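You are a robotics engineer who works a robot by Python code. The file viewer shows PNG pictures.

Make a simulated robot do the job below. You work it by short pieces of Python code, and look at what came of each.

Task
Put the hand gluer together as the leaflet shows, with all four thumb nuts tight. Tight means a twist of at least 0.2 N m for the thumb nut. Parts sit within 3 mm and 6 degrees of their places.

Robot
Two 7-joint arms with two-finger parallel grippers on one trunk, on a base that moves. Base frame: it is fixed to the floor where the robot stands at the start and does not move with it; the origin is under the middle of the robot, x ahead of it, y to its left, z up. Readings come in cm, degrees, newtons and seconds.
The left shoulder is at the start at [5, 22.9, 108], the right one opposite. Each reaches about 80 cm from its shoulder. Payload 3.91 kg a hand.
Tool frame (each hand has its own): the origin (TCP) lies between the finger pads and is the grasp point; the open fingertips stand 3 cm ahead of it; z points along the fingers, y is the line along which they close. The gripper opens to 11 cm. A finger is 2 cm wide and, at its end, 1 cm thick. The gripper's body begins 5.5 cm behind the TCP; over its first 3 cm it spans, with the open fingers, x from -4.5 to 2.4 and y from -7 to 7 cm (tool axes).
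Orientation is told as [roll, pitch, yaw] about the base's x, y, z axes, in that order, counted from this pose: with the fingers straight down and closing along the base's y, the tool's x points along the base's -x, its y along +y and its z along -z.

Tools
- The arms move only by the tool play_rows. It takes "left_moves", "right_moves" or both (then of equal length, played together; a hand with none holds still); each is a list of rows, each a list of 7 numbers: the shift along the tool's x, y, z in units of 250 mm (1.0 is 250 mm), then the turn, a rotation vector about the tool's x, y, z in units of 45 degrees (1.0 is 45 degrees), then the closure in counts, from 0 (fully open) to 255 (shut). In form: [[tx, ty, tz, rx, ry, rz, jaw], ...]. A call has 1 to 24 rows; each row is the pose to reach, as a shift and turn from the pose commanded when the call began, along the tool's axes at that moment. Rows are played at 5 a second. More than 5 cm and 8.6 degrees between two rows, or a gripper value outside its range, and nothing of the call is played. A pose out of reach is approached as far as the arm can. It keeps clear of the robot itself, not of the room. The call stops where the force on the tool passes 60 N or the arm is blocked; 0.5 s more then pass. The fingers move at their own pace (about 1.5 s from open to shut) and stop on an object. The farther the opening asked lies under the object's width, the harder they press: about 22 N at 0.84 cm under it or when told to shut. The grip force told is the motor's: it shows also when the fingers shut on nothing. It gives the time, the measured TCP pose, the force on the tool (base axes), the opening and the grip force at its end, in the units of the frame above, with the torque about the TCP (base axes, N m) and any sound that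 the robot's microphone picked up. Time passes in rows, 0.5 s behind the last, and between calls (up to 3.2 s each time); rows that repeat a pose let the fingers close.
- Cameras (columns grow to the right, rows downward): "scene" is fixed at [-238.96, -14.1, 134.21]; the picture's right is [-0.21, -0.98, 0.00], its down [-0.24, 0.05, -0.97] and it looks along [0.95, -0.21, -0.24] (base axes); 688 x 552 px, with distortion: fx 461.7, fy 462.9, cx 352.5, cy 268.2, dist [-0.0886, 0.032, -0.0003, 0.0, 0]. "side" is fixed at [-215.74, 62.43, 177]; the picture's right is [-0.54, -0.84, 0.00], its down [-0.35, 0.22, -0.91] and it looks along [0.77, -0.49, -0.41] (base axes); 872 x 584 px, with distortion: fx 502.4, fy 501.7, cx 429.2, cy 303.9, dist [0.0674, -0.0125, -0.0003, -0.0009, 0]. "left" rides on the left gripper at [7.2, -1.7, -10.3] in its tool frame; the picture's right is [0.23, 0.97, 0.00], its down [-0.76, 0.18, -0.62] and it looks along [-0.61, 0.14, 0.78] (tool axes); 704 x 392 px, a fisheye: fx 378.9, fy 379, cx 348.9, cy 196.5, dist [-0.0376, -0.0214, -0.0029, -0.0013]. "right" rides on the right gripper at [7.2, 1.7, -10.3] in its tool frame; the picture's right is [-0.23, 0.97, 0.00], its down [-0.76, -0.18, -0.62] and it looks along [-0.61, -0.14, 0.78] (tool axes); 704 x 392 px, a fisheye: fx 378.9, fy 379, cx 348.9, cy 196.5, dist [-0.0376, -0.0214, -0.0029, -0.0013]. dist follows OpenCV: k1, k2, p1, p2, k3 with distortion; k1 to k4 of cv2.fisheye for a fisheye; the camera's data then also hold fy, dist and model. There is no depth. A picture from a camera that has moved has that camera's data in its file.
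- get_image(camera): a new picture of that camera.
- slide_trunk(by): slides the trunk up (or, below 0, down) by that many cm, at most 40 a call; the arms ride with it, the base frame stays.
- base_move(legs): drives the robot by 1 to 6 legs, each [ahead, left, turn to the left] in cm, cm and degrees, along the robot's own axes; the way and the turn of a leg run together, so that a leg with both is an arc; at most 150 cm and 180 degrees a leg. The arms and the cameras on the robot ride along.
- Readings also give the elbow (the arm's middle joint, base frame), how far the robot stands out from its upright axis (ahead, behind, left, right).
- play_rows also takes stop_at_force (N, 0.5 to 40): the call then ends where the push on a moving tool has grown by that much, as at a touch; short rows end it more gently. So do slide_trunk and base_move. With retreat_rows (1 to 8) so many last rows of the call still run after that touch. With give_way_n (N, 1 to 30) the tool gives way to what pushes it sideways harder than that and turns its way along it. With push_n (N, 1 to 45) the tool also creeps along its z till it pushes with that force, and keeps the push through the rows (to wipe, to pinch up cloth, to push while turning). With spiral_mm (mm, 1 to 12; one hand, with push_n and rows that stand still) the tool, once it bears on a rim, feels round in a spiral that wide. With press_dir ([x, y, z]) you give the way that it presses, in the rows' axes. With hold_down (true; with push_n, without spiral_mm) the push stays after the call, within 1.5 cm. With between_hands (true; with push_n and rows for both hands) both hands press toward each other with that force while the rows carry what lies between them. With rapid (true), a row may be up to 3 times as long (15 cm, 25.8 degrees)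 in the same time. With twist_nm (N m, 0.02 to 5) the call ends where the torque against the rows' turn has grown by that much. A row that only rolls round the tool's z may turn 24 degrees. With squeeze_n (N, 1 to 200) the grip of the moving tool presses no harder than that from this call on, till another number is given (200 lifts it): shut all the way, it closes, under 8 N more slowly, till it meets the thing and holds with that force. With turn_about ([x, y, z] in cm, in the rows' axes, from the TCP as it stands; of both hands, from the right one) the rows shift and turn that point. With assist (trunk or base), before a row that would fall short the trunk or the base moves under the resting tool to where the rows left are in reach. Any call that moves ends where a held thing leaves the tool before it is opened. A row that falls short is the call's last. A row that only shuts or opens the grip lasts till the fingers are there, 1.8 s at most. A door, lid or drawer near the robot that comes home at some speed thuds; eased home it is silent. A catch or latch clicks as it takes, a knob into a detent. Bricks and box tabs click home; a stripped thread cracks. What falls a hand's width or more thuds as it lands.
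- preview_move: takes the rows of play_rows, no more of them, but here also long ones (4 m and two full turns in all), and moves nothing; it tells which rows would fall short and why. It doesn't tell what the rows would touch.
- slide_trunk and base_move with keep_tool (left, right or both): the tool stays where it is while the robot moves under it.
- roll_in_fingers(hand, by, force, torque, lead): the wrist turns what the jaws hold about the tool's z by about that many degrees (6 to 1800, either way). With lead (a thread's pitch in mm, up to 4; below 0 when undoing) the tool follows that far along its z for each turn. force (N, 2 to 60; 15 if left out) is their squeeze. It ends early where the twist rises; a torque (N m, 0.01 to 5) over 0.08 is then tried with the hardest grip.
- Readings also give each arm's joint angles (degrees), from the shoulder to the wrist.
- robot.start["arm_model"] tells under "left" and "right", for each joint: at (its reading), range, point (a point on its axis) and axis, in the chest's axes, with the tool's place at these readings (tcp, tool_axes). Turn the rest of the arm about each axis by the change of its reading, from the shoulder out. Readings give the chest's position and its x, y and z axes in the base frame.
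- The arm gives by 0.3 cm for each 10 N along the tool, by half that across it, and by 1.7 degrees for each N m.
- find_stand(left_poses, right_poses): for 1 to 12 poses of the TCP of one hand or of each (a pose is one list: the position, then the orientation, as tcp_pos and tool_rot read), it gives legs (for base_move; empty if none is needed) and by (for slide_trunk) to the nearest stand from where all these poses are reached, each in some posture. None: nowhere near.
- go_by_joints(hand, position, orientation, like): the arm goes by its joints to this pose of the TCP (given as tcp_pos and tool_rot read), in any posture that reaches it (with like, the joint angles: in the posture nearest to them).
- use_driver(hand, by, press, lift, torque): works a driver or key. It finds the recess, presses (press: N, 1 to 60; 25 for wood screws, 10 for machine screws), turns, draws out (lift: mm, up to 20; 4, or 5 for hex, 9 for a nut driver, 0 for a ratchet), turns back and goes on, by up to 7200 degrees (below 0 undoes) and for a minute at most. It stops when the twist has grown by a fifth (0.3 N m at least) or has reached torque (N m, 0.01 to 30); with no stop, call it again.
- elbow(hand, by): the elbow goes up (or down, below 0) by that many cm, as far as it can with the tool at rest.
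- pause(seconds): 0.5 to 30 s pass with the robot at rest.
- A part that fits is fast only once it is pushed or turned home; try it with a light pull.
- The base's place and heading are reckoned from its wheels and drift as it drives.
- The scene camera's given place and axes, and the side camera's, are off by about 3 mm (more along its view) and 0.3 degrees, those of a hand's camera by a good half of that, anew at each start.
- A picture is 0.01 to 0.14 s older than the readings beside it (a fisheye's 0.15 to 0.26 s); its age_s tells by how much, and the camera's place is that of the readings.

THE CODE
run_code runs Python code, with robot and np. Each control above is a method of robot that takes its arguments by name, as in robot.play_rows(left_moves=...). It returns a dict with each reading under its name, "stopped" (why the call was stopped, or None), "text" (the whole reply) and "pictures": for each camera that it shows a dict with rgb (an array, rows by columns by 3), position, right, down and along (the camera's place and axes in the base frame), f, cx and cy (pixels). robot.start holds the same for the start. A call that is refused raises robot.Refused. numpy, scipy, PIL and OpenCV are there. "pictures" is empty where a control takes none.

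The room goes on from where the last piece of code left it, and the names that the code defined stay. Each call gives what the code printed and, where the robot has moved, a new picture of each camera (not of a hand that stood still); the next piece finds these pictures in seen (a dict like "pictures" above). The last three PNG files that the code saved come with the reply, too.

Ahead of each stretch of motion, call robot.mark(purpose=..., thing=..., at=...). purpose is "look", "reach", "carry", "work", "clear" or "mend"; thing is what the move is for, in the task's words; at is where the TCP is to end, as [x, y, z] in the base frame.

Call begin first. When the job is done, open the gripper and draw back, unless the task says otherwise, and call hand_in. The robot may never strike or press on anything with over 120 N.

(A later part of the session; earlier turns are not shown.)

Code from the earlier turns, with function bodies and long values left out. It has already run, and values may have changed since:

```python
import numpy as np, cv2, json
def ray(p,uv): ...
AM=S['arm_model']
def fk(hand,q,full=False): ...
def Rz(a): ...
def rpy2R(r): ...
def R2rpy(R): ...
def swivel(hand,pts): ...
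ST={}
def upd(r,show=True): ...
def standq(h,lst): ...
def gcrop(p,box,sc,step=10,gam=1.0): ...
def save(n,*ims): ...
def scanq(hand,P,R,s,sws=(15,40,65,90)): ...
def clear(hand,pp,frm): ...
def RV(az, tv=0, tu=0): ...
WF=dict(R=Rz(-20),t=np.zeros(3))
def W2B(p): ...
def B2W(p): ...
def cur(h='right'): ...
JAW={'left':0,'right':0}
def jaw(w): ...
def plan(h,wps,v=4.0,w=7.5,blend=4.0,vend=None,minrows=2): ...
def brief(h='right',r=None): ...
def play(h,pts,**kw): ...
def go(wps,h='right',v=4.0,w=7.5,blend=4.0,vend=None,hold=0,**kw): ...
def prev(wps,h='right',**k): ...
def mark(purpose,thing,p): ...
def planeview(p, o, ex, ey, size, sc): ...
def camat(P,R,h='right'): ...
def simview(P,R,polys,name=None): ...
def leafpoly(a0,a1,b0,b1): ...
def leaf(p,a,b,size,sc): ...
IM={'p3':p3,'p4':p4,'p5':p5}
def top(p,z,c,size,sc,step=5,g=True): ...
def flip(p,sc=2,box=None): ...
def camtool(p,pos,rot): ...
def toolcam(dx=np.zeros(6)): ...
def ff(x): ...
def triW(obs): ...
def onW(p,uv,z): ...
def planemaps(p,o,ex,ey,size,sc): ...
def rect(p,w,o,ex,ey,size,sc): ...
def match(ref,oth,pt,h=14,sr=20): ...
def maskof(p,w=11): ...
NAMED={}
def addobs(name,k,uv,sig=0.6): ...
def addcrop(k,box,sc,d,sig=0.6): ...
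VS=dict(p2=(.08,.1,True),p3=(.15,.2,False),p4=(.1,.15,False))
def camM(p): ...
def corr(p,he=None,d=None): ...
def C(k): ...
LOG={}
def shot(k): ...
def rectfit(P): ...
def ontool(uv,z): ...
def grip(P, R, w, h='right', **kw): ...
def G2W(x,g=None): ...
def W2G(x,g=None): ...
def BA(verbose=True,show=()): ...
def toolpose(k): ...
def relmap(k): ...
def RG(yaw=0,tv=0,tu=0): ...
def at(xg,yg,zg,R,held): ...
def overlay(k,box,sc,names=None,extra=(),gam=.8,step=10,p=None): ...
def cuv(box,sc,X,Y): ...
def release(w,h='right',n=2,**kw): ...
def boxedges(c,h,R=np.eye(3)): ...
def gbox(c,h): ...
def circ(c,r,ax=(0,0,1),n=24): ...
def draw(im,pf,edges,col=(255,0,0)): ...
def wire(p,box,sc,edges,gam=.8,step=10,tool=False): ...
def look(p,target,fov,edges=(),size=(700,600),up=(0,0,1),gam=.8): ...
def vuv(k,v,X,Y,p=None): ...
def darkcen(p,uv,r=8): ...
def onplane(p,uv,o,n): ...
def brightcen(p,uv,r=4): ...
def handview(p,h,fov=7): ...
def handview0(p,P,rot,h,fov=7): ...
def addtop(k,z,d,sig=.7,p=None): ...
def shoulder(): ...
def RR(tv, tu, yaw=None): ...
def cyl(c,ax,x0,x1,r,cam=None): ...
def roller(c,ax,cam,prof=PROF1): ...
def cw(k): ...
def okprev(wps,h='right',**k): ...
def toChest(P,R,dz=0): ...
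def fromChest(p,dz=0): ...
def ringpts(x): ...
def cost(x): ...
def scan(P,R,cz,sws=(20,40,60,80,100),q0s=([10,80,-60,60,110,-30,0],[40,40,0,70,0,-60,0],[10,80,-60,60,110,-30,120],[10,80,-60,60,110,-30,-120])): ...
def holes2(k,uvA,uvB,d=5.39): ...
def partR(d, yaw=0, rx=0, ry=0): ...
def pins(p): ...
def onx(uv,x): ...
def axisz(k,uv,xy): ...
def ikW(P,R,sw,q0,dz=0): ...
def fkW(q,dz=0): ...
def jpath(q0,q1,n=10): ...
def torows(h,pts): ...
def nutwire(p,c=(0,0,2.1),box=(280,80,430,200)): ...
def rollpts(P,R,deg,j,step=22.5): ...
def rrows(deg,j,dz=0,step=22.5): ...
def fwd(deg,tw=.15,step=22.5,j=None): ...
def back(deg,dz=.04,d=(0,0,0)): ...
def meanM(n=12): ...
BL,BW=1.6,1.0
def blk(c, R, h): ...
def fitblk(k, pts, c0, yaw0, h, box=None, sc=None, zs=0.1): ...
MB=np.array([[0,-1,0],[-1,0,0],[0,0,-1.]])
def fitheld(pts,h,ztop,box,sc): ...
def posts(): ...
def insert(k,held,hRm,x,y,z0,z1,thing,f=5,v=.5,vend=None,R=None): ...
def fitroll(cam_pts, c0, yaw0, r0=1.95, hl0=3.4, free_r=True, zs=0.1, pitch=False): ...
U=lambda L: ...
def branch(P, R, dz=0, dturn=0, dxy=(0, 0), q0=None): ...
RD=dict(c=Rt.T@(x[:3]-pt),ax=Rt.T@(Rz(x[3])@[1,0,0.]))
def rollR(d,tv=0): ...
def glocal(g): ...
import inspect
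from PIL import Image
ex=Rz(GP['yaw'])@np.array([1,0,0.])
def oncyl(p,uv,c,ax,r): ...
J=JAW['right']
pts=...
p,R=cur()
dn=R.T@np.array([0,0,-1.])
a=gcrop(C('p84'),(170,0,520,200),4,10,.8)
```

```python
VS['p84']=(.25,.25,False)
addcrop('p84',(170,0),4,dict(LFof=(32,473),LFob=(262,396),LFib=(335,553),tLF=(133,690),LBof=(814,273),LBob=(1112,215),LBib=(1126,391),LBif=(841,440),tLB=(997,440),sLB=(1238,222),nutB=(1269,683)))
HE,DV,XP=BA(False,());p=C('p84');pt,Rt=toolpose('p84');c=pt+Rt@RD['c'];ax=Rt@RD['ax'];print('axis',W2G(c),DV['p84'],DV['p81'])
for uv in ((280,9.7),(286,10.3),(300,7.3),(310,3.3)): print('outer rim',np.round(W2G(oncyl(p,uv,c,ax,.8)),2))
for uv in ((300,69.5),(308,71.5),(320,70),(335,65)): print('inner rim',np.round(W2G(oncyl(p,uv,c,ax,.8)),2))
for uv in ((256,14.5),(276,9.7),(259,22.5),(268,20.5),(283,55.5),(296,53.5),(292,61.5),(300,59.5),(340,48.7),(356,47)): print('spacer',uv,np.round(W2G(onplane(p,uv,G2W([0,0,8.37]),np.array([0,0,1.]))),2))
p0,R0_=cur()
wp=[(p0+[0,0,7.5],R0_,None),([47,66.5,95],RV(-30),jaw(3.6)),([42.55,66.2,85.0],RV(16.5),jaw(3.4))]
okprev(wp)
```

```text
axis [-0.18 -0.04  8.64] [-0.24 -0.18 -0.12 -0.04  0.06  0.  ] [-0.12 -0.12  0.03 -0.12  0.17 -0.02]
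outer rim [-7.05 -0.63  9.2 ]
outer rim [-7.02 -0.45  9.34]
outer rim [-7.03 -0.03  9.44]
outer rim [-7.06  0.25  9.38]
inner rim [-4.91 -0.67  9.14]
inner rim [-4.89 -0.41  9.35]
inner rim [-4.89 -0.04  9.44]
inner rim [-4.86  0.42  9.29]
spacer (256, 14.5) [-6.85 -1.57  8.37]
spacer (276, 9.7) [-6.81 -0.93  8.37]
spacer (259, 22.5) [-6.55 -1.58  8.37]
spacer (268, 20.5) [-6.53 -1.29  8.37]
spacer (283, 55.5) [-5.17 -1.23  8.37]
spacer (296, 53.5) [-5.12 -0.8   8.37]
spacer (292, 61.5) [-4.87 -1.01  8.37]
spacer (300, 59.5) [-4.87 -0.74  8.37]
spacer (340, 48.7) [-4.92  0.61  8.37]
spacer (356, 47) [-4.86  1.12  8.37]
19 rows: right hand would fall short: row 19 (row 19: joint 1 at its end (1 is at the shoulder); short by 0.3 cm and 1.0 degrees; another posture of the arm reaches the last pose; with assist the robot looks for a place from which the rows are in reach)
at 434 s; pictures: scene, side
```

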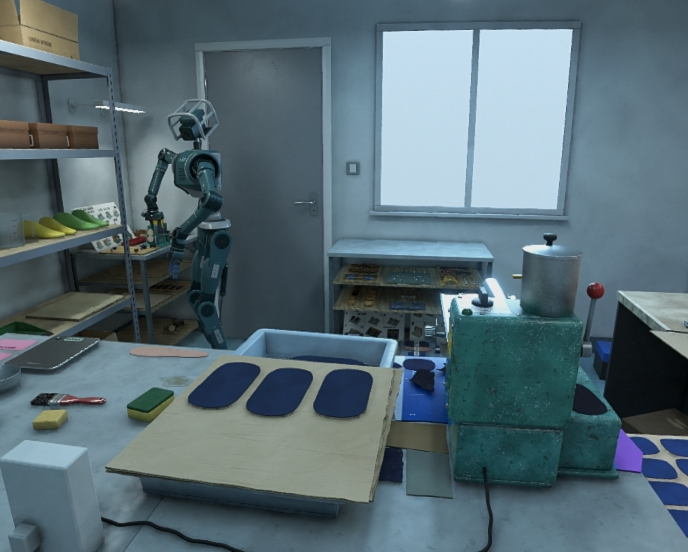

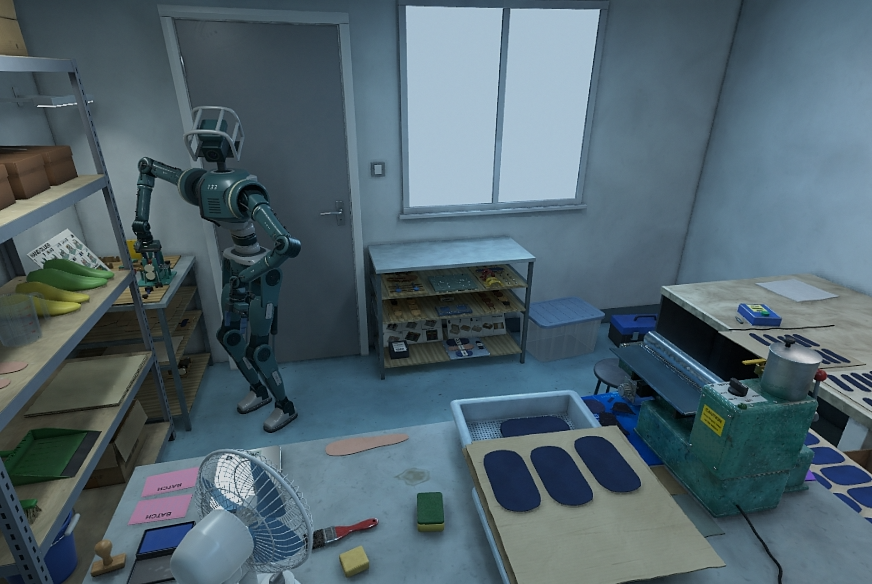

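```python
print([j['range'] for j in robot.start['arm_model']['right']['joints']] if 'joints' in robot.start['arm_model']['right'] else robot.start['arm_model']['right'].keys())
for k in ('p66','p67','p68','p69','p70','p71','p72','p73'): print(k,LOG[k]['q'])
for cz in (126.5,118,112):
    print('chest',cz)
    for n,P,R in (('K1',[42.55,66.2,80.2],RV(16.5)),('K2',[38,69.55,80.2],RV(-33)),('ins',[63.1,70.2,95.5],RG(0)),('s2',[27.47,84.63,80.2],RV(20))):
        print(n);scan(P,R,cz,sws=(40,70,100))
```

```text
dict_keys(['at', 'range', 'point', 'axis', 'slides', 'tcp', 'tool_axes'])
p66 [18.2, 26.2, -26.8, 100.0, 32.1, -103.7, 23.1]
p67 [16.5, 25.3, -28.1, 96.0, 30.2, -98.5, 22.6]
p68 [-27.7, 67.3, 17.7, 124.7, 66.9, -91.7, 48.2]
p69 [-21.5, 63.0, -0.6, 115.8, 56.5, -80.7, 45.8]
p70 [7.6, 54.7, -40.1, 122.4, 44.9, -87.6, -12.1]
p71 [6.3, 53.0, -41.5, 118.9, 42.4, -84.2, -12.8]
p72 [3.5, 115.9, -49.8, 115.1, 100.7, -39.6, 30.0]
p73 [-3.0, 100.6, -47.6, 106.7, 85.3, -38.2, 36.9]
chest 126.5
K1
  sw 40 [[-21, 25, 10, 111, 26, -93, 20]]
  sw 70 [[-21, 49, -7, 111, 41, -79, 41]]
  sw 100 [[-1, 71, -43, 111, 51, -60, 59]]
K2
  sw 40 [[-10, 29, 0, 104, 28, -93, 76]]
  sw 70 [[-4, 52, -23, 104, 45, -78, 96]]
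  sw 100 [[31, 68, -73, 104, 58, -60, 112]]
ins
  sw 40 [[151, 147, -124, 112, 47, -113, 10], [-26, 32, 56, 112, 44, -115, 8]]
  sw 70 [[129, 135, -125, 112, 63, -96, 22], [-51, 45, 55, 112, 63, -96, 22]]
  sw 100 [[95, 122, -116, 112, 79, -72, 30]]
s2
  sw 40 [[31, 27, -22, 60, 34, -85, 20]]
  sw 70 [[42, 39, -54, 60, 58, -74, 31]]
  sw 100 [[61, 43, -93, 60, 82, -60, 36]]
chest 118
K1
  sw 40 [[-19, 29, 15, 124, 33, -107, 25]]
  sw 70 [[-25, 54, 4, 124, 50, -89, 45]]
  sw 100 [[-16, 80, -20, 124, 60, -67, 61]]
K2
  sw 40 [[-8, 33, 4, 117, 35, -107, 81]]
  sw 70 [[-4, 58, -15, 117, 53, -89, 100]]
  sw 100 [[43, 77, -76, 117, 65, -67, 113]]
ins
  sw 40 []
  sw 70 [[122, 130, -109, 117, 75, -104, 26], [-58, 50, 71, 117, 75, -104, 26]]
  sw 100 [[81, 125, -93, 117, 90, -79, 29]]
s2
  sw 40 [[32, 32, -20, 74, 37, -98, 24]]
  sw 70 [[46, 46, -53, 74, 61, -84, 36]]
  sw 100 [[72, 51, -96, 74, 84, -67, 42]]
chest 112
K1
  sw 40 [[-17, 36, 18, 131, 44, -115, 33]]
  sw 70 [[-26, 58, 13, 131, 58, -96, 48]]
  sw 100 [[119, 95, -147, 131, 69, -71, 61], [-54, 84, 27, 131, 69, -72, 61]]
K2
  sw 40 [[-4, 39, 5, 123, 44, -115, 87]]
  sw 70 [[-2, 62, -9, 123, 60, -96, 103]]
  sw 100 [[65, 82, -90, 123, 73, -71, 113]]
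ins
  sw 40 []
  sw 70 [[115, 126, -96, 117, 83, -109, 29]]
  sw 100 [[72, 127, -78, 117, 99, -83, 28]]
s2
  sw 40 [[36, 34, -19, 80, 40, -107, 27]]
  sw 70 [[51, 49, -53, 80, 65, -91, 39]]
  sw 100 [[81, 54, -100, 80, 87, -72, 44]]
at 434 s; pictures: none, as the robot has not moved
```

```python
def standof(k):
    T,R,pts,_=fk('right',LOG[k]['q'],True);Rb=rpy2R(LOG[k]['rot']);A=Rb@R.T;c=LOG[k]['pos']-A@T
    Aw=WF['R'].T@A;return np.round(B2W(c),1),round(np.degrees(np.arctan2(Aw[1,0],Aw[0,0])),1),np.round(B2W(c+A@pts[1]),1)
for k in list(LOG)[-45::2]: print(k,np.round(B2W(LOG[k]['pos']),0),standof(k),LOG[k]['q'])
print(AM['right']['range']);print(ST['robot x, y, heading'])
```

```text
p39 [86. 81. 95.] (array([ 24.8,  28. , 124.9]), np.float64(111.7), array([ 44.3,  41.1, 124.9])) [-58.5, 101.6, 5.7, 42.2, 136.6, -62.1, 59.4]
p41 [60. 75. 86.] (array([ 24.7,  28. , 125. ]), np.float64(111.5), array([ 44.2,  41. , 125. ])) [-9.4, 81.5, -19.9, 95.2, 82.1, -66.3, -59.8]
p43 [42. 77. 83.] (array([ 24.8,  28.2, 125.2]), np.float64(111.6), array([ 44.2,  41.2, 125.2])) [10.4, 46.7, -25.0, 99.3, 46.7, -88.8, 46.5]
p45 [60. 76. 88.] (array([ 24.9,  28. , 125. ]), np.float64(111.7), array([ 44.3,  41.1, 125. ])) [-24.1, 69.7, 7.8, 100.2, 67.8, -77.1, 29.8]
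p47 [60. 76. 87.] (array([ 24.9,  28.1, 125.2]), np.float64(111.7), array([ 44.3,  41.2, 125.1])) [41.9, -6.8, 77.4, 99.0, -42.1, -99.9, 120.6]
p49 [32. 65. 83.] (array([ 24.7,  28. , 125.1]), np.float64(111.6), array([ 44.1,  41.1, 125.1])) [-3.7, 18.9, -19.1, 116.4, 17.4, -105.7, 49.0]
p51 [60. 64. 88.] (array([ 24.8,  27.9, 125. ]), np.float64(111.6), array([ 44.3,  41. , 125. ])) [-49.1, 48.6, 32.9, 121.2, 55.9, -84.9, -62.4]
p53 [60. 64. 88.] (array([ 24.8,  28. , 125.1]), np.float64(111.5), array([ 44.2,  41.1, 125.1])) [-49.2, 48.3, 32.3, 121.2, 55.1, -84.1, -62.3]
p55 [60. 64. 87.] (array([ 24.9,  28. , 125.1]), np.float64(111.6), array([ 44.3,  41.1, 125.1])) [-6.4, -0.1, 52.0, 120.6, 5.4, -115.1, 173.6]
p57 [60. 64. 87.] (array([ 24.9,  28. , 125.1]), np.float64(111.7), array([ 44.3,  41.1, 125.1])) [-29.6, 25.0, 36.0, 119.7, 36.7, -103.5, 108.5]
p59 [60. 64. 87.] (array([ 24.9,  28.1, 125.1]), np.float64(111.6), array([ 44.4,  41.2, 125.1])) [-39.1, 36.9, 32.2, 119.9, 47.0, -93.4, -70.3]
p61 [60. 64. 87.] (array([ 24.8,  27.9, 124.9]), np.float64(111.6), array([ 44.3,  41. , 125. ])) [-29.9, 25.2, 36.2, 119.8, 37.5, -103.2, -31.6]
p63 [60. 76. 87.] (array([ 24.8,  28.1, 125. ]), np.float64(111.5), array([ 44.3,  41.1, 125. ])) [-13.6, 47.2, 17.4, 98.2, 49.0, -94.8, -64.3]
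p66 [30. 75. 85.] (array([ 25. ,  27.9, 124.9]), np.float64(111.7), array([ 44.4,  41. , 124.9])) [18.2, 26.2, -26.8, 100.0, 32.1, -103.7, 23.1]
p68 [52. 70. 95.] (array([ 24.8,  27.9, 124.8]), np.float64(111.7), array([ 44.2,  41. , 124.9])) [-27.7, 67.3, 17.7, 124.7, 66.9, -91.7, 48.2]
p70 [38. 65. 85.] (array([ 24.8,  28. , 125. ]), np.float64(111.6), array([ 44.2,  41. , 125. ])) [7.6, 54.7, -40.1, 122.4, 44.9, -87.6, -12.1]
p72 [63. 70. 95.] (array([ 24.9,  27.9, 125. ]), np.float64(111.7), array([ 44.3,  41. , 125. ])) [3.5, 115.9, -49.8, 115.1, 100.7, -39.6, 30.0]
p74 [ 71.  97. 103.] (array([ 25.1,  27.9, 124.9]), np.float64(111.6), array([ 44.5,  41. , 124.9])) [-45.4, 114.8, 7.8, 67.8, 104.7, -38.1, 109.0]
p76 [82. 97. 86.] (array([ 36.6,  28. , 107.7]), np.float64(126.7), array([ 52. ,  45.7, 107.7])) [7.6, 112.4, -54.3, 75.1, 111.3, -31.0, 103.5]
p78 [ 82. 104.  81.] (array([ 36.4,  28.2, 107.7]), np.float64(126.6), array([ 51.8,  45.9, 107.7])) [7.9, 83.6, -17.6, 48.7, 79.3, -51.7, 94.8]
p80 [56. 70. 92.] (array([ 29.1,  22.5, 126.3]), np.float64(126.7), array([ 44.5,  40.2, 126.3])) [-26.2, 120.0, -35.1, 118.2, 82.3, -32.4, 160.6]
p82 [56. 70. 88.] (array([ 29.1,  22.4, 126.5]), np.float64(126.6), array([ 44.5,  40.1, 126.5])) [-34.8, 110.3, -26.3, 112.8, 74.2, -36.8, 163.5]
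p84 [56. 71. 87.] (array([ 29.1,  22.7, 126.5]), np.float64(126.6), array([ 44.5,  40.3, 126.5])) [-35.6, 108.9, -24.9, 112.2, 73.6, -37.9, 163.3]
[[-66.0, 170.0], [-23.0, 147.0], [-147.0, 147.0], [2.0, 144.0], [-164.0, 164.0], [-115.0, 115.0], [-172.0, 172.0]]
[35.24, 11.52, 106.5]
at 434 s; pictures: none, as the robot has not moved
```

```python
p0,R0_=cur()
qa,e,s=ikW(p0+[0,0,7],R0_,130,ST['right_joint angles']);print(np.round(qa),e,s, swivel('right',fk('right',ST['right_joint angles'],True)[2]))
for zz in (85.5,88):
    qb,e,s=ikW([42.55,66.2,zz],RV(16.5),65,[-21,49,-7,111,41,-79,41]);print(np.round(qb),e,s)
    jpath(qa,qb)
```

```text
[ 14. 108. -57. 120.  78. -55. 152.] 2.8638196891779205e-11 130.0000000029674 147.32079499380797
[-24.  48.   2. 120.  44. -88.  40.] 3.014714319725042e-11 65.00000000012578
0.0 tcp [56.1 70.5 94.5] tip [56.7 70.5 91.5] z [ 0.19 -0.   -0.98] cam [ 47.  72. 103.] elb [ 69.  57. 134.] wr [ 53.  71. 113.]
0.1 tcp [52.8 70.4 92.8] tip [53.3 70.3 89.9] z [ 0.17 -0.01 -0.99] cam [ 44.  70. 102.] elb [ 69.  59. 132.] wr [ 50.  70. 112.]
0.2 tcp [49.8 70.  91.4] tip [50.2 70.  88.4] z [ 0.14 -0.01 -0.99] cam [ 41.  68. 101.] elb [ 69.  60. 128.] wr [ 47.  70. 110.]
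0.3 tcp [47.  69.5 90.2] tip [47.3 69.5 87.2] z [ 0.11 -0.01 -0.99] cam [ 40.  66. 100.] elb [ 68.  60. 125.] wr [ 45.  70. 109.]
0.4 tcp [44.5 69.  89.2] tip [44.7 68.9 86.2] z [ 0.07 -0.   -1.  ] cam [38. 64. 99.] elb [ 68.  60. 122.] wr [ 43.  69. 108.]
0.5 tcp [42.6 68.4 88.5] tip [42.7 68.5 85.5] z [ 0.04  0.   -1.  ] cam [38. 62. 99.] elb [ 68.  59. 119.] wr [ 42.  68. 107.]
0.6 tcp [41.2 68.  87.9] tip [41.2 68.  84.9] z [ 0.01  0.01 -1.  ] cam [38. 61. 98.] elb [ 68.  58. 116.] wr [ 41.  68. 107.]
0.7 tcp [40.4 67.6 87.3] tip [40.4 67.7 84.3] z [-0.01  0.01 -1.  ] cam [38. 60. 98.] elb [ 68.  56. 113.] wr [ 41.  67. 106.]
0.8 tcp [40.4 67.3 86.8] tip [40.3 67.3 83.8] z [-0.02  0.01 -1.  ] cam [39. 60. 97.] elb [ 67.  54. 111.] wr [ 41.  67. 106.]
0.9 tcp [41.1 66.8 86.2] tip [41.  66.9 83.2] z [-0.02  0.01 -1.  ] cam [41. 59. 96.] elb [ 67.  52. 109.] wr [ 41.  67. 105.]
1.0 tcp [42.5 66.2 85.5] tip [42.5 66.2 82.5] z [ 0. -0. -1.] cam [43. 59. 96.] elb [ 67.  49. 107.] wr [ 43.  66. 104.]
[-24.  49.   5. 123.  47. -92.  42.] 9.062112830035355e-12 65.00000000032723
0.0 tcp [56.1 70.5 94.5] tip [56.7 70.5 91.5] z [ 0.19 -0.   -0.98] cam [ 47.  72. 103.] elb [ 69.  57. 134.] wr [ 53.  71. 113.]
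0.1 tcp [52.7 70.2 93. ] tip [53.2 70.2 90. ] z [ 0.17 -0.01 -0.99] cam [ 44.  70. 102.] elb [ 69.  59. 132.] wr [ 50.  70. 112.]
0.2 tcp [49.6 69.7 91.8] tip [50.  69.7 88.8] z [ 0.14 -0.01 -0.99] cam [ 41.  68. 101.] elb [ 69.  60. 129.] wr [ 47.  70. 111.]
0.3 tcp [46.7 69.2 90.8] tip [47.  69.1 87.8] z [ 0.11 -0.01 -0.99] cam [ 39.  65. 100.] elb [ 68.  60. 126.] wr [ 45.  69. 110.]
0.4 tcp [44.3 68.6 90.1] tip [44.5 68.5 87.1] z [ 0.08 -0.01 -1.  ] cam [ 38.  64. 100.] elb [ 68.  60. 122.] wr [ 43.  69. 109.]
0.5 tcp [42.3 68.  89.6] tip [42.5 68.  86.6] z [ 0.05 -0.01 -1.  ] cam [ 38.  62. 100.] elb [ 68.  59. 119.] wr [ 41.  68. 109.]
0.6 tcp [41.  67.6 89.2] tip [41.  67.6 86.2] z [ 0.02 -0.   -1.  ] cam [38. 61. 99.] elb [ 68.  58. 117.] wr [ 41.  68. 108.]
0.7 tcp [40.2 67.3 88.9] tip [40.2 67.3 85.9] z [-0.  0. -1.] cam [38. 60. 99.] elb [ 68.  56. 114.] wr [ 40.  67. 108.]
0.8 tcp [40.2 67.  88.7] tip [40.2 67.  85.7] z [-0.01  0.01 -1.  ] cam [39. 60. 99.] elb [ 68.  54. 111.] wr [ 41.  67. 108.]
0.9 tcp [41.  66.7 88.4] tip [41.  66.7 85.4] z [-0.01  0.01 -1.  ] cam [41. 59. 99.] elb [ 67.  52. 109.] wr [ 41.  67. 107.]
1.0 tcp [42.5 66.2 88. ] tip [42.5 66.2 85. ] z [ 0. -0. -1.] cam [43. 59. 98.] elb [ 67.  49. 107.] wr [ 43.  66. 107.]
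at 434 s; pictures: none, as the robot has not moved
```

```python
p0,R0_=cur()
wp=[(p0+[0,0,8.2],R0_,jaw(4.9)),([45,68,96],RV(-70),jaw(3.5))]
mark('clear','red roller',p0+[0,0,8])
if okprev(wp,blend=2.5):
    release(4.9)
    mark('reach','black block',[42.55,66.2,80.2])
    go(wp,blend=2.5,hold=1)
    shot('p85')
    qb,e,s=ikW([42.55,66.2,85.5],RV(16.5),65,[-21,49,-7,111,41,-79,41]);jpath(ST['right_joint angles'],qb)
    Image.fromarray(IM['p85']['rgb']).resize((1408,784),Image.LANCZOS).save('a.png')
```

```text
8 rows: every row is in reach
t 434.8 stop None | p [56.09 70.29 87.46] rpy [ -0.1 -11.  -90.9] F [-0.4  0.4 -1.3] M [-0.01  0.01  0.01] w 4.95 g 0.1
   q [-35.8, 108.6, -24.6, 112.1, 73.4, -38.1, 163.3] elbow [ 64.1  63.3 132.8] chest z 126.51
   >> right_mean force: [0.12, -0.06, 0.43]
   >> right joints allow a turn about the tool's z of: [10.0, -360.0]
t 436.9 stop None | p [44.99 68.18 95.93] rpy [ -0.4  -0.1 -70.1] F [ 0.1 -1.   0. ] M [-0.03  0.01 -0.04] w 3.54 g 0.0
   q [-24.9, 121.5, -21.5, 128.0, 86.2, -34.7, 147.7] elbow [ 61.2  62.8 139.6] chest z 126.34
   >> right joints allow a turn about the tool's z of: [20.0, -320.0]
p85 cam in tool [  7.08   1.63 -10.59] rot [-0.02  0.24  0.17]
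0.0 tcp [44.9 68.3 95.9] tip [44.9 68.3 92.9] z [ 0.   -0.01 -1.  ] cam [ 38.  68. 106.] elb [ 61.  63. 140.] wr [ 45.  68. 115.]
0.1 tcp [44.2 68.  94.6] tip [44.2 67.9 91.6] z [-0.02 -0.01 -1.  ] cam [ 37.  66. 105.] elb [ 63.  63. 137.] wr [ 45.  68. 114.]
0.2 tcp [43.6 67.8 93.4] tip [43.5 67.8 90.4] z [-0.03 -0.01 -1.  ] cam [ 37.  64. 104.] elb [ 65.  62. 133.] wr [ 44.  68. 112.]
0.3 tcp [43.  67.8 92.4] tip [42.8 67.8 89.4] z [-0.05 -0.01 -1.  ] cam [ 38.  63. 103.] elb [ 67.  62. 130.] wr [ 44.  68. 111.]
0.4 tcp [42.4 67.8 91.4] tip [42.3 67.8 88.4] z [-0.06  0.   -1.  ] cam [ 38.  62. 102.] elb [ 68.  60. 126.] wr [ 44.  68. 110.]
0.5 tcp [42.1 67.9 90.4] tip [41.9 67.9 87.4] z [-0.06  0.02 -1.  ] cam [ 39.  61. 101.] elb [ 69.  59. 123.] wr [ 43.  68. 109.]
0.6 tcp [41.8 67.9 89.5] tip [41.7 68.  86.5] z [-0.06  0.03 -1.  ] cam [ 40.  61. 100.] elb [ 69.  57. 119.] wr [ 43.  67. 108.]
0.7 tcp [41.8 67.9 88.5] tip [41.6 68.  85.5] z [-0.05  0.04 -1.  ] cam [40. 60. 99.] elb [ 69.  55. 116.] wr [ 43.  67. 107.]
0.8 tcp [41.9 67.6 87.6] tip [41.8 67.7 84.6] z [-0.04  0.04 -1.  ] cam [41. 60. 98.] elb [ 69.  53. 112.] wr [ 43.  67. 107.]
0.9 tcp [42.2 67.1 86.6] tip [42.1 67.1 83.6] z [-0.02  0.02 -1.  ] cam [42. 59. 97.] elb [ 68.  51. 109.] wr [ 43.  67. 106.]
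1.0 tcp [42.6 66.2 85.5] tip [42.6 66.2 82.5] z [ 0. -0. -1.] cam [43. 59. 96.] elb [ 67.  49. 107.] wr [ 43.  66. 105.]
at 437 s; pictures: scene, right, side, a.png
```

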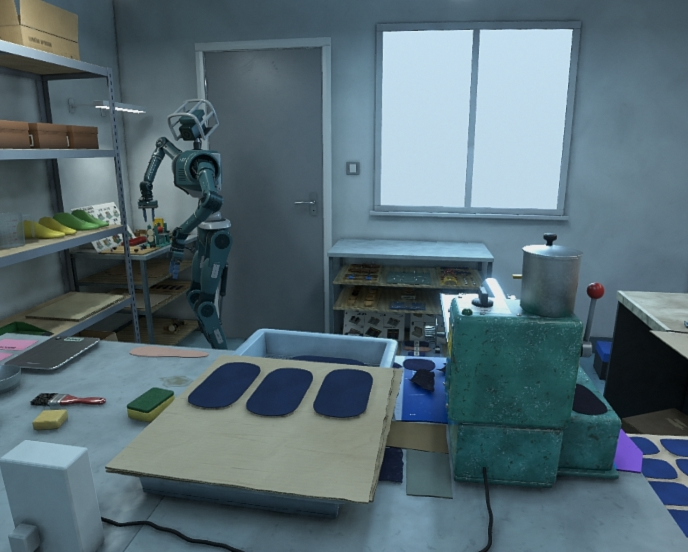

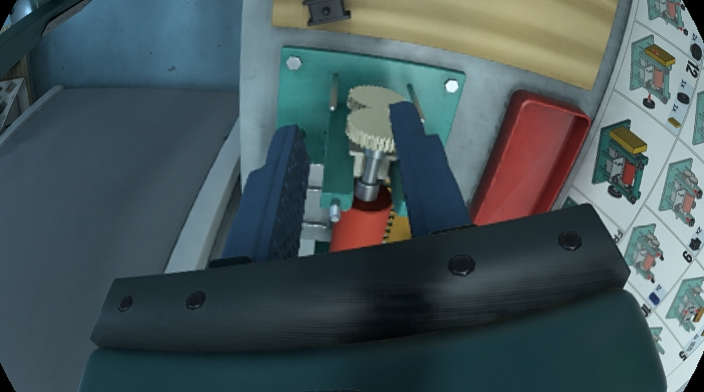

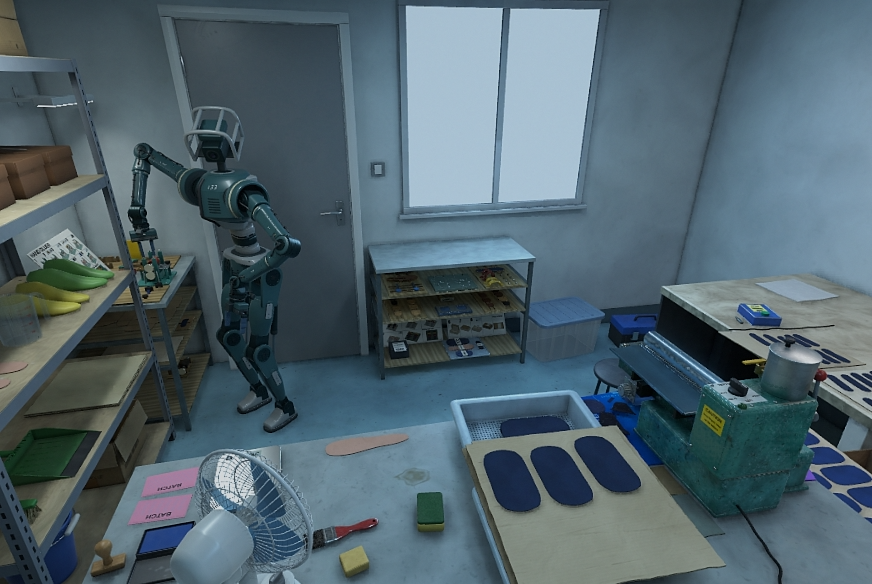

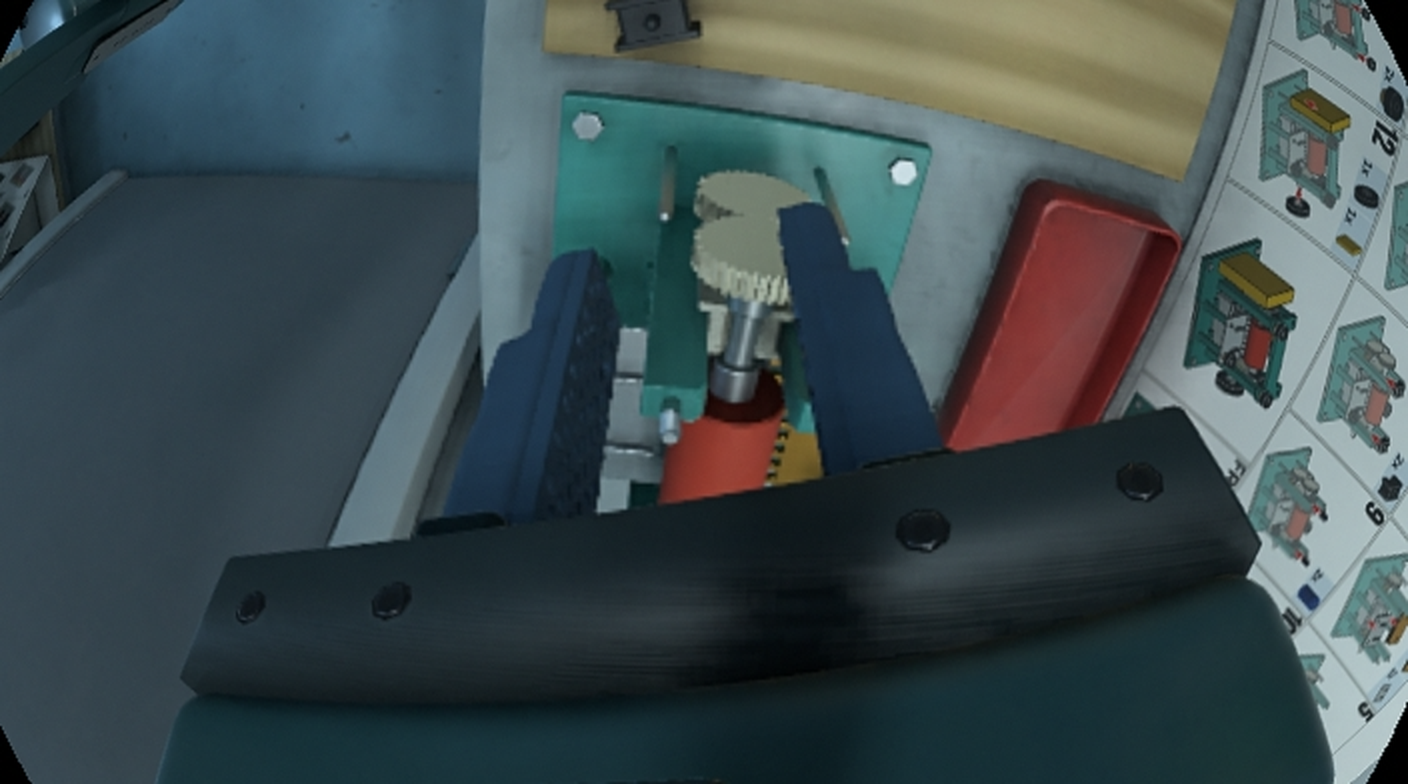

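```python
p=C('p85');cc=B2W(p['position'])
ed=circ(G2W([-9.45,0,8.35]),2.15,ex)+circ(G2W([-9.45,0,4.35]),2.15,ex)
a,_=look(p,G2W([-9.45,0,6.6]),20,(),(700,700));b,_=look(p,G2W([-9.45,0,6.6]),20,ed,(700,700))
save('a.png',a,b)
```

```text
at 437 s; pictures: a.png
```

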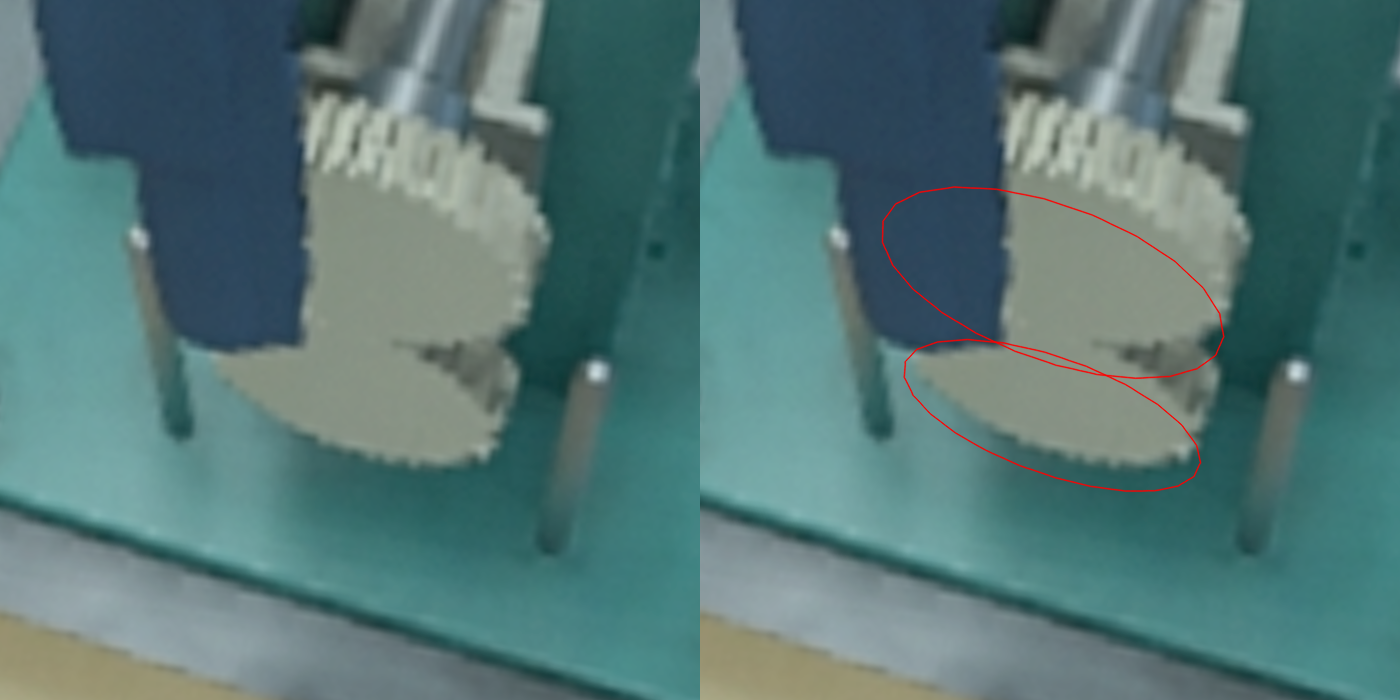

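```python
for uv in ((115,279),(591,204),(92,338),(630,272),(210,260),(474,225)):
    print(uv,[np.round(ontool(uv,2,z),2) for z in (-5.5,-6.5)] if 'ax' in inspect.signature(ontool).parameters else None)
```

```text
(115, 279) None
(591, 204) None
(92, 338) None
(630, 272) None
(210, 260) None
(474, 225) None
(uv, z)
at 437 s; pictures: none, as the robot has not moved
```

```python
tc=toolcam(HE)
for uv in ((115,279),(591,204),(92,338),(630,272),(210,260),(474,225),(97,349),(622,288)):
    d=ray(tc,uv);o=np.array(tc['position'])
    print(uv,'z=-5.5',np.round(ontool(uv,-5.5),2),'x=2.4',np.round(o+d*(2.4-o[0])/d[0],2),'x=1.6',np.round(o+d*(1.6-o[0])/d[0],2))
a=top(C('p85'),78.8,(43,68),(12,12),50,1);save('a.png',a)
```

```text
(115, 279) z=-5.5 [ 2.24 -5.45 -5.5 ] x=2.4 [ 2.4  -5.22 -5.65] x=1.6 [ 1.6  -6.36 -4.88]
(591, 204) z=-5.5 [ 2.18  5.51 -5.5 ] x=2.4 [ 2.4   5.34 -5.71] x=1.6 [ 1.6   5.95 -4.95]
(92, 338) z=-5.5 [-0.78 -9.67 -5.5 ] x=2.4 [ 2.4  -5.18 -7.42] x=1.6 [ 1.6  -6.31 -6.93]
(630, 272) z=-5.5 [-0.91  7.81 -5.5 ] x=2.4 [ 2.4   5.33 -7.46] x=1.6 [ 1.6   5.93 -6.99]
(210, 260) z=-5.5 [ 2.51 -2.29 -5.5 ] x=2.4 [ 2.4  -2.38 -5.39] x=1.6 [ 1.6  -3.06 -4.57]
(474, 225) z=-5.5 [ 2.3   2.91 -5.5 ] x=2.4 [ 2.4   2.89 -5.6 ] x=1.6 [ 1.6   3.08 -4.81]
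(97, 349) z=-5.5 [ -1.6  -10.24  -5.5 ] x=2.4 [ 2.4  -4.85 -7.69] x=1.6 [ 1.6  -5.93 -7.25]
(622, 288) z=-5.5 [-1.65  7.79 -5.5 ] x=2.4 [ 2.4   5.02 -7.7 ] x=1.6 [ 1.6   5.56 -7.27]
at 437 s; pictures: a.png
```

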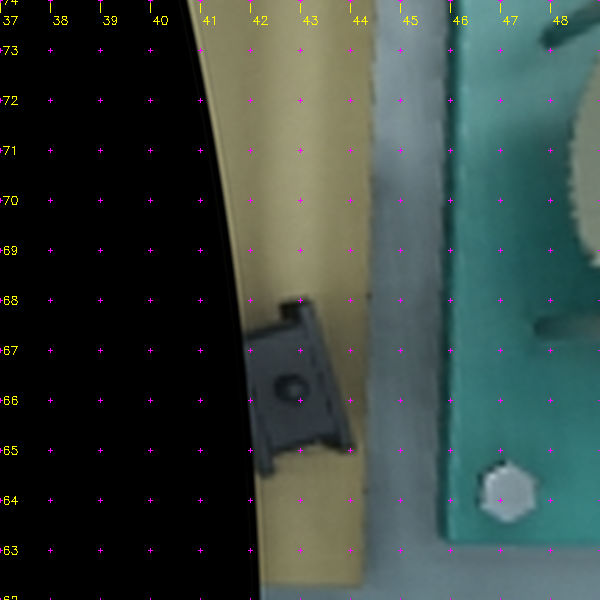

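```python
def gj(P,R,like):
    r=upd(robot.go_by_joints(hand='right',position=[float(x) for x in W2B(P)],orientation=[float(x) for x in R2rpy(WF['R']@R)],like=[float(x) for x in like]),False);brief('right',r);return r
P=np.array([42.3,66.15,85.0])
qb,e,s=ikW(P,RV(16.5),60,[-21,49,-7,111,41,-79,41]);print(qb)
print(R2rpy(WF['R']@cur()[1]),ST['right_tool_rot'])
mark('reach','black block',[42.3,66.15,80.2])
gj(P,RV(16.5),qb)
shot('p86')
a=top(C('p86'),78.8,(42.7,66.3),(8,8),80,1);b=gcrop(C('p86'),(250,0,450,140),5,10,.6);save('a.png',b);save('b.png',a)
```

```text
[-23.4   43.52   3.67 119.4   41.01 -90.96  37.39]
[-0.4 -0.1 -0.1] [-0.4, -0.1, -0.1]
t 439.9 stop None | p [42.25 66.11 84.99] rpy [ 0.   0.1 16.4] F [-0.2 -0.5  0.4] M [ 0.02 -0.02 -0.01] w 3.54 g 0.0
   q [-23.2, 43.7, 3.1, 118.9, 40.9, -90.4, 37.6] elbow [ 65.9  47.8 105.2] chest z 126.55
p86 cam in tool [  7.28   1.63 -10.35] rot [ 0.02 -0.08  0.07]
at 440 s; pictures: scene, right, side, a.png, b.png
```

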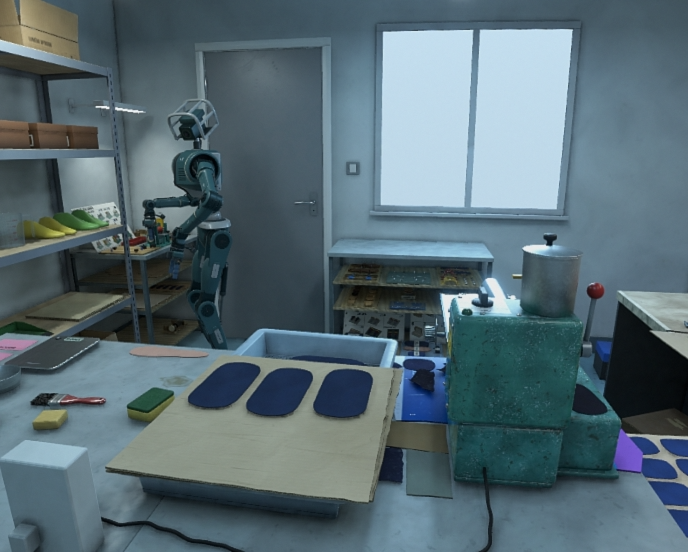

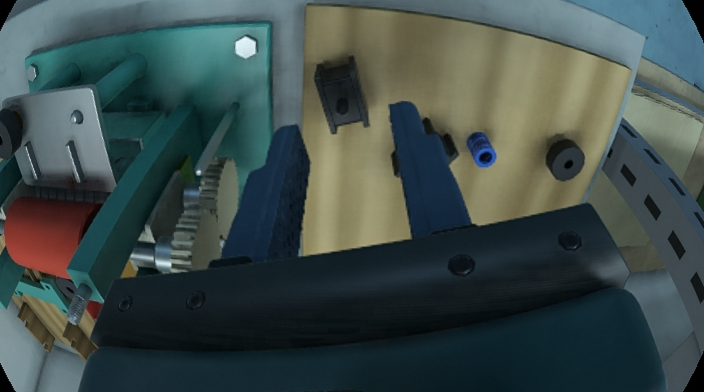

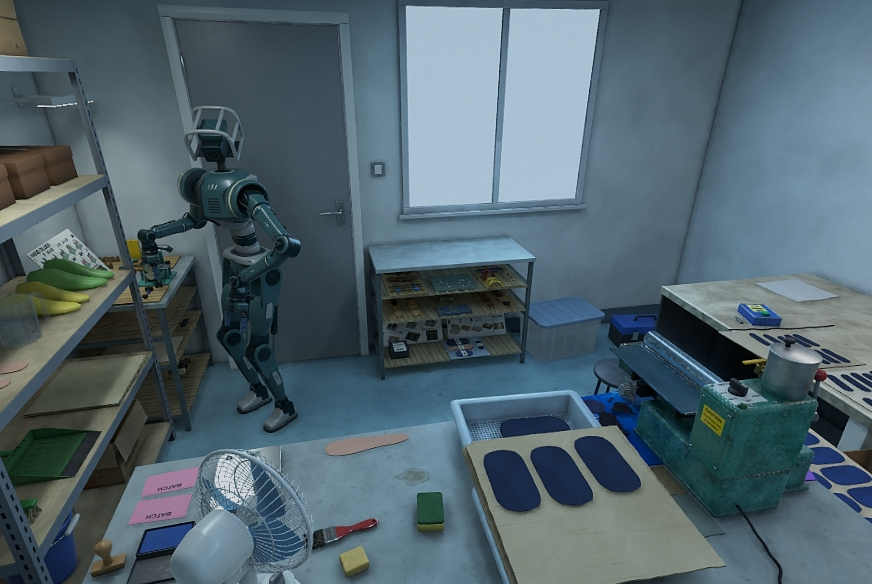

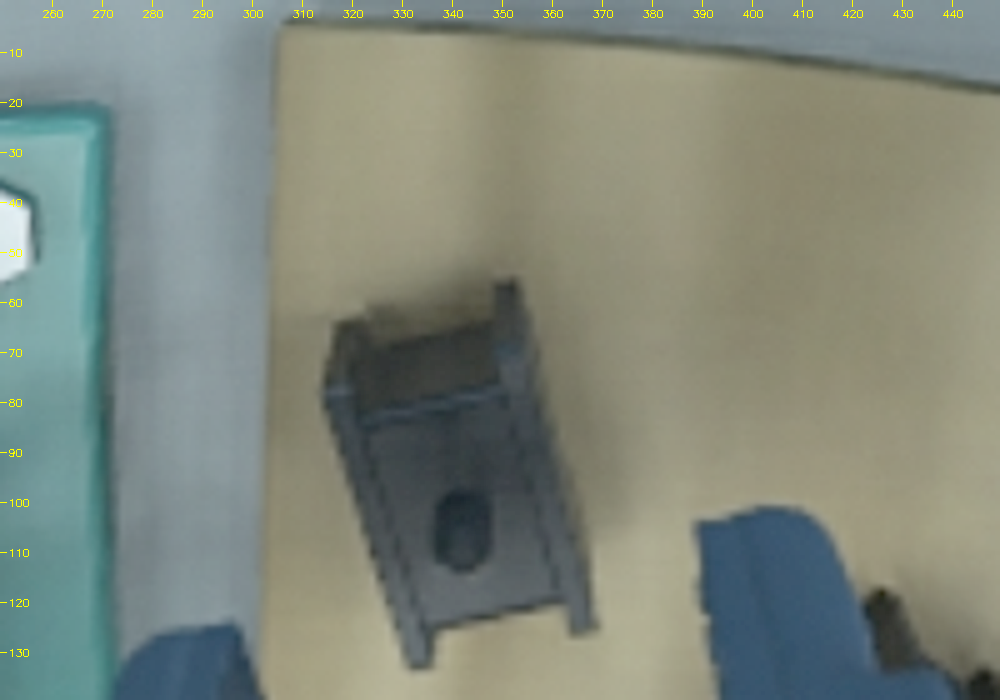

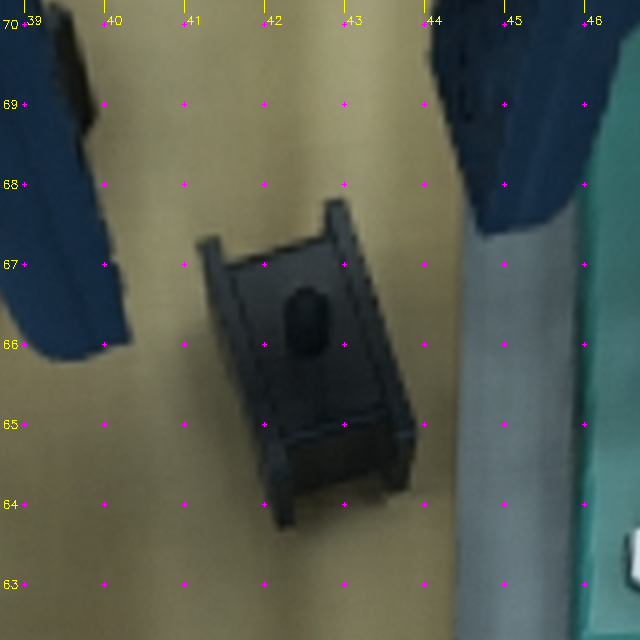

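```python
cK,yK=fitblk('p86',{(1,1,1):(408,670),(-1,1,1):(599,630),(1,-1,1):(324,392),(-1,-1,1):(531,345),(1,-1,0):(335,323),(-1,-1,0):(519,278)},[42.6,66.2,78.8],16.5,2.0,(250,0),5)
print(BW,BL,MB,toolpose('p86')[0],cur()[0])
p=C('p86')
ed=blk(cK,Rz(yK),2.0)+circ(G2W([-9.45,0,8.35]),2.15,ex)+circ(G2W([-9.45,0,4.35]),2.15,ex)+posts()
a=wire(p,(50,0,400,330),3,ed);save('a.png',a)
```

```text
fit [42.52 66.18 78.56 16.9 ] res [-0.1  1.   0.5  0.8 -0.9 -0.6 -0.5 -0.9  0.  -0.1  1.2  0.  -1.4]
1.0 1.6 [[ 0. -1.  0.]
 [-1.  0.  0.]
 [ 0.  0. -1.]] [42.28 66.06 84.91] [42.25 66.11 84.99]
at 440 s; pictures: a.png
```

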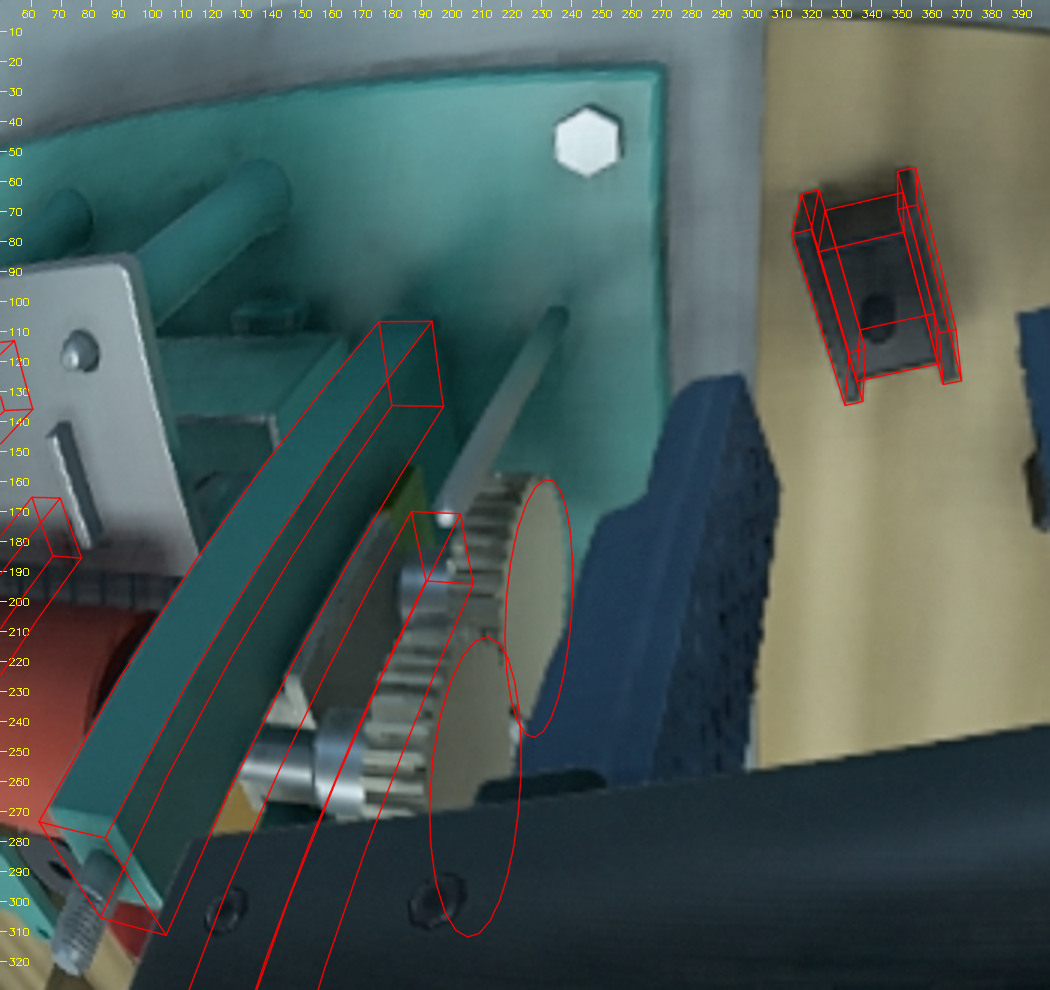

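```python
m=relmap('p86');R=RV(yK)
P=np.array([cK[0],cK[1]-.04,80.2])-Rz(yK)@[.4,0,0]
Pm,Rm=m(P,R)
wp=[(Pm+[0,0,3],Rm,None),(Pm,Rm,None)]
if okprev(wp):
    mark('reach','black block',Pm)
    r=go(wp,v=1.5,blend=1,stop_at_force=6)
    if not r['stopped']:
        r=release(1.05,n=2)
        shot('p87');save('a.png',gcrop(C('p87'),(240,40,460,230),5,10,.6))
```

```text
4 rows: every row is in reach
t 442.4 stop None | p [42.22 66.14 80.27] rpy [ 0.1  0.  16.8] F [ 0.7  0.1 -0.1] M [-0.03  0.03  0.01] w 3.54 g 0.0
   q [-21.8, 41.0, -1.8, 111.4, 36.9, -83.7, 35.0] elbow [ 64.6  46.8 103.9] chest z 126.55
   >> right joints allow a turn about the tool's z of: [140.0, -230.0]
t 443.4 stop None | p [42.23 66.14 80.27] rpy [ 0.1  0.1 16.8] F [-0.1 -0.1 -0.3] M [-0.02 -0.04  0.02] w 1.94 g 20.0
   q [-21.8, 41.0, -1.8, 111.4, 37.0, -83.7, 35.0] elbow [ 64.6  46.8 103.9] chest z 126.55
   >> right_mean force: [0.15, -0.03, -0.26]
   >> right joints allow a turn about the tool's z of: [140.0, -230.0]
p87 cam in tool [  7.25   1.64 -10.35] rot [ 0.17 -0.05  0.05]
at 443 s; pictures: scene, right, side, a.png
```

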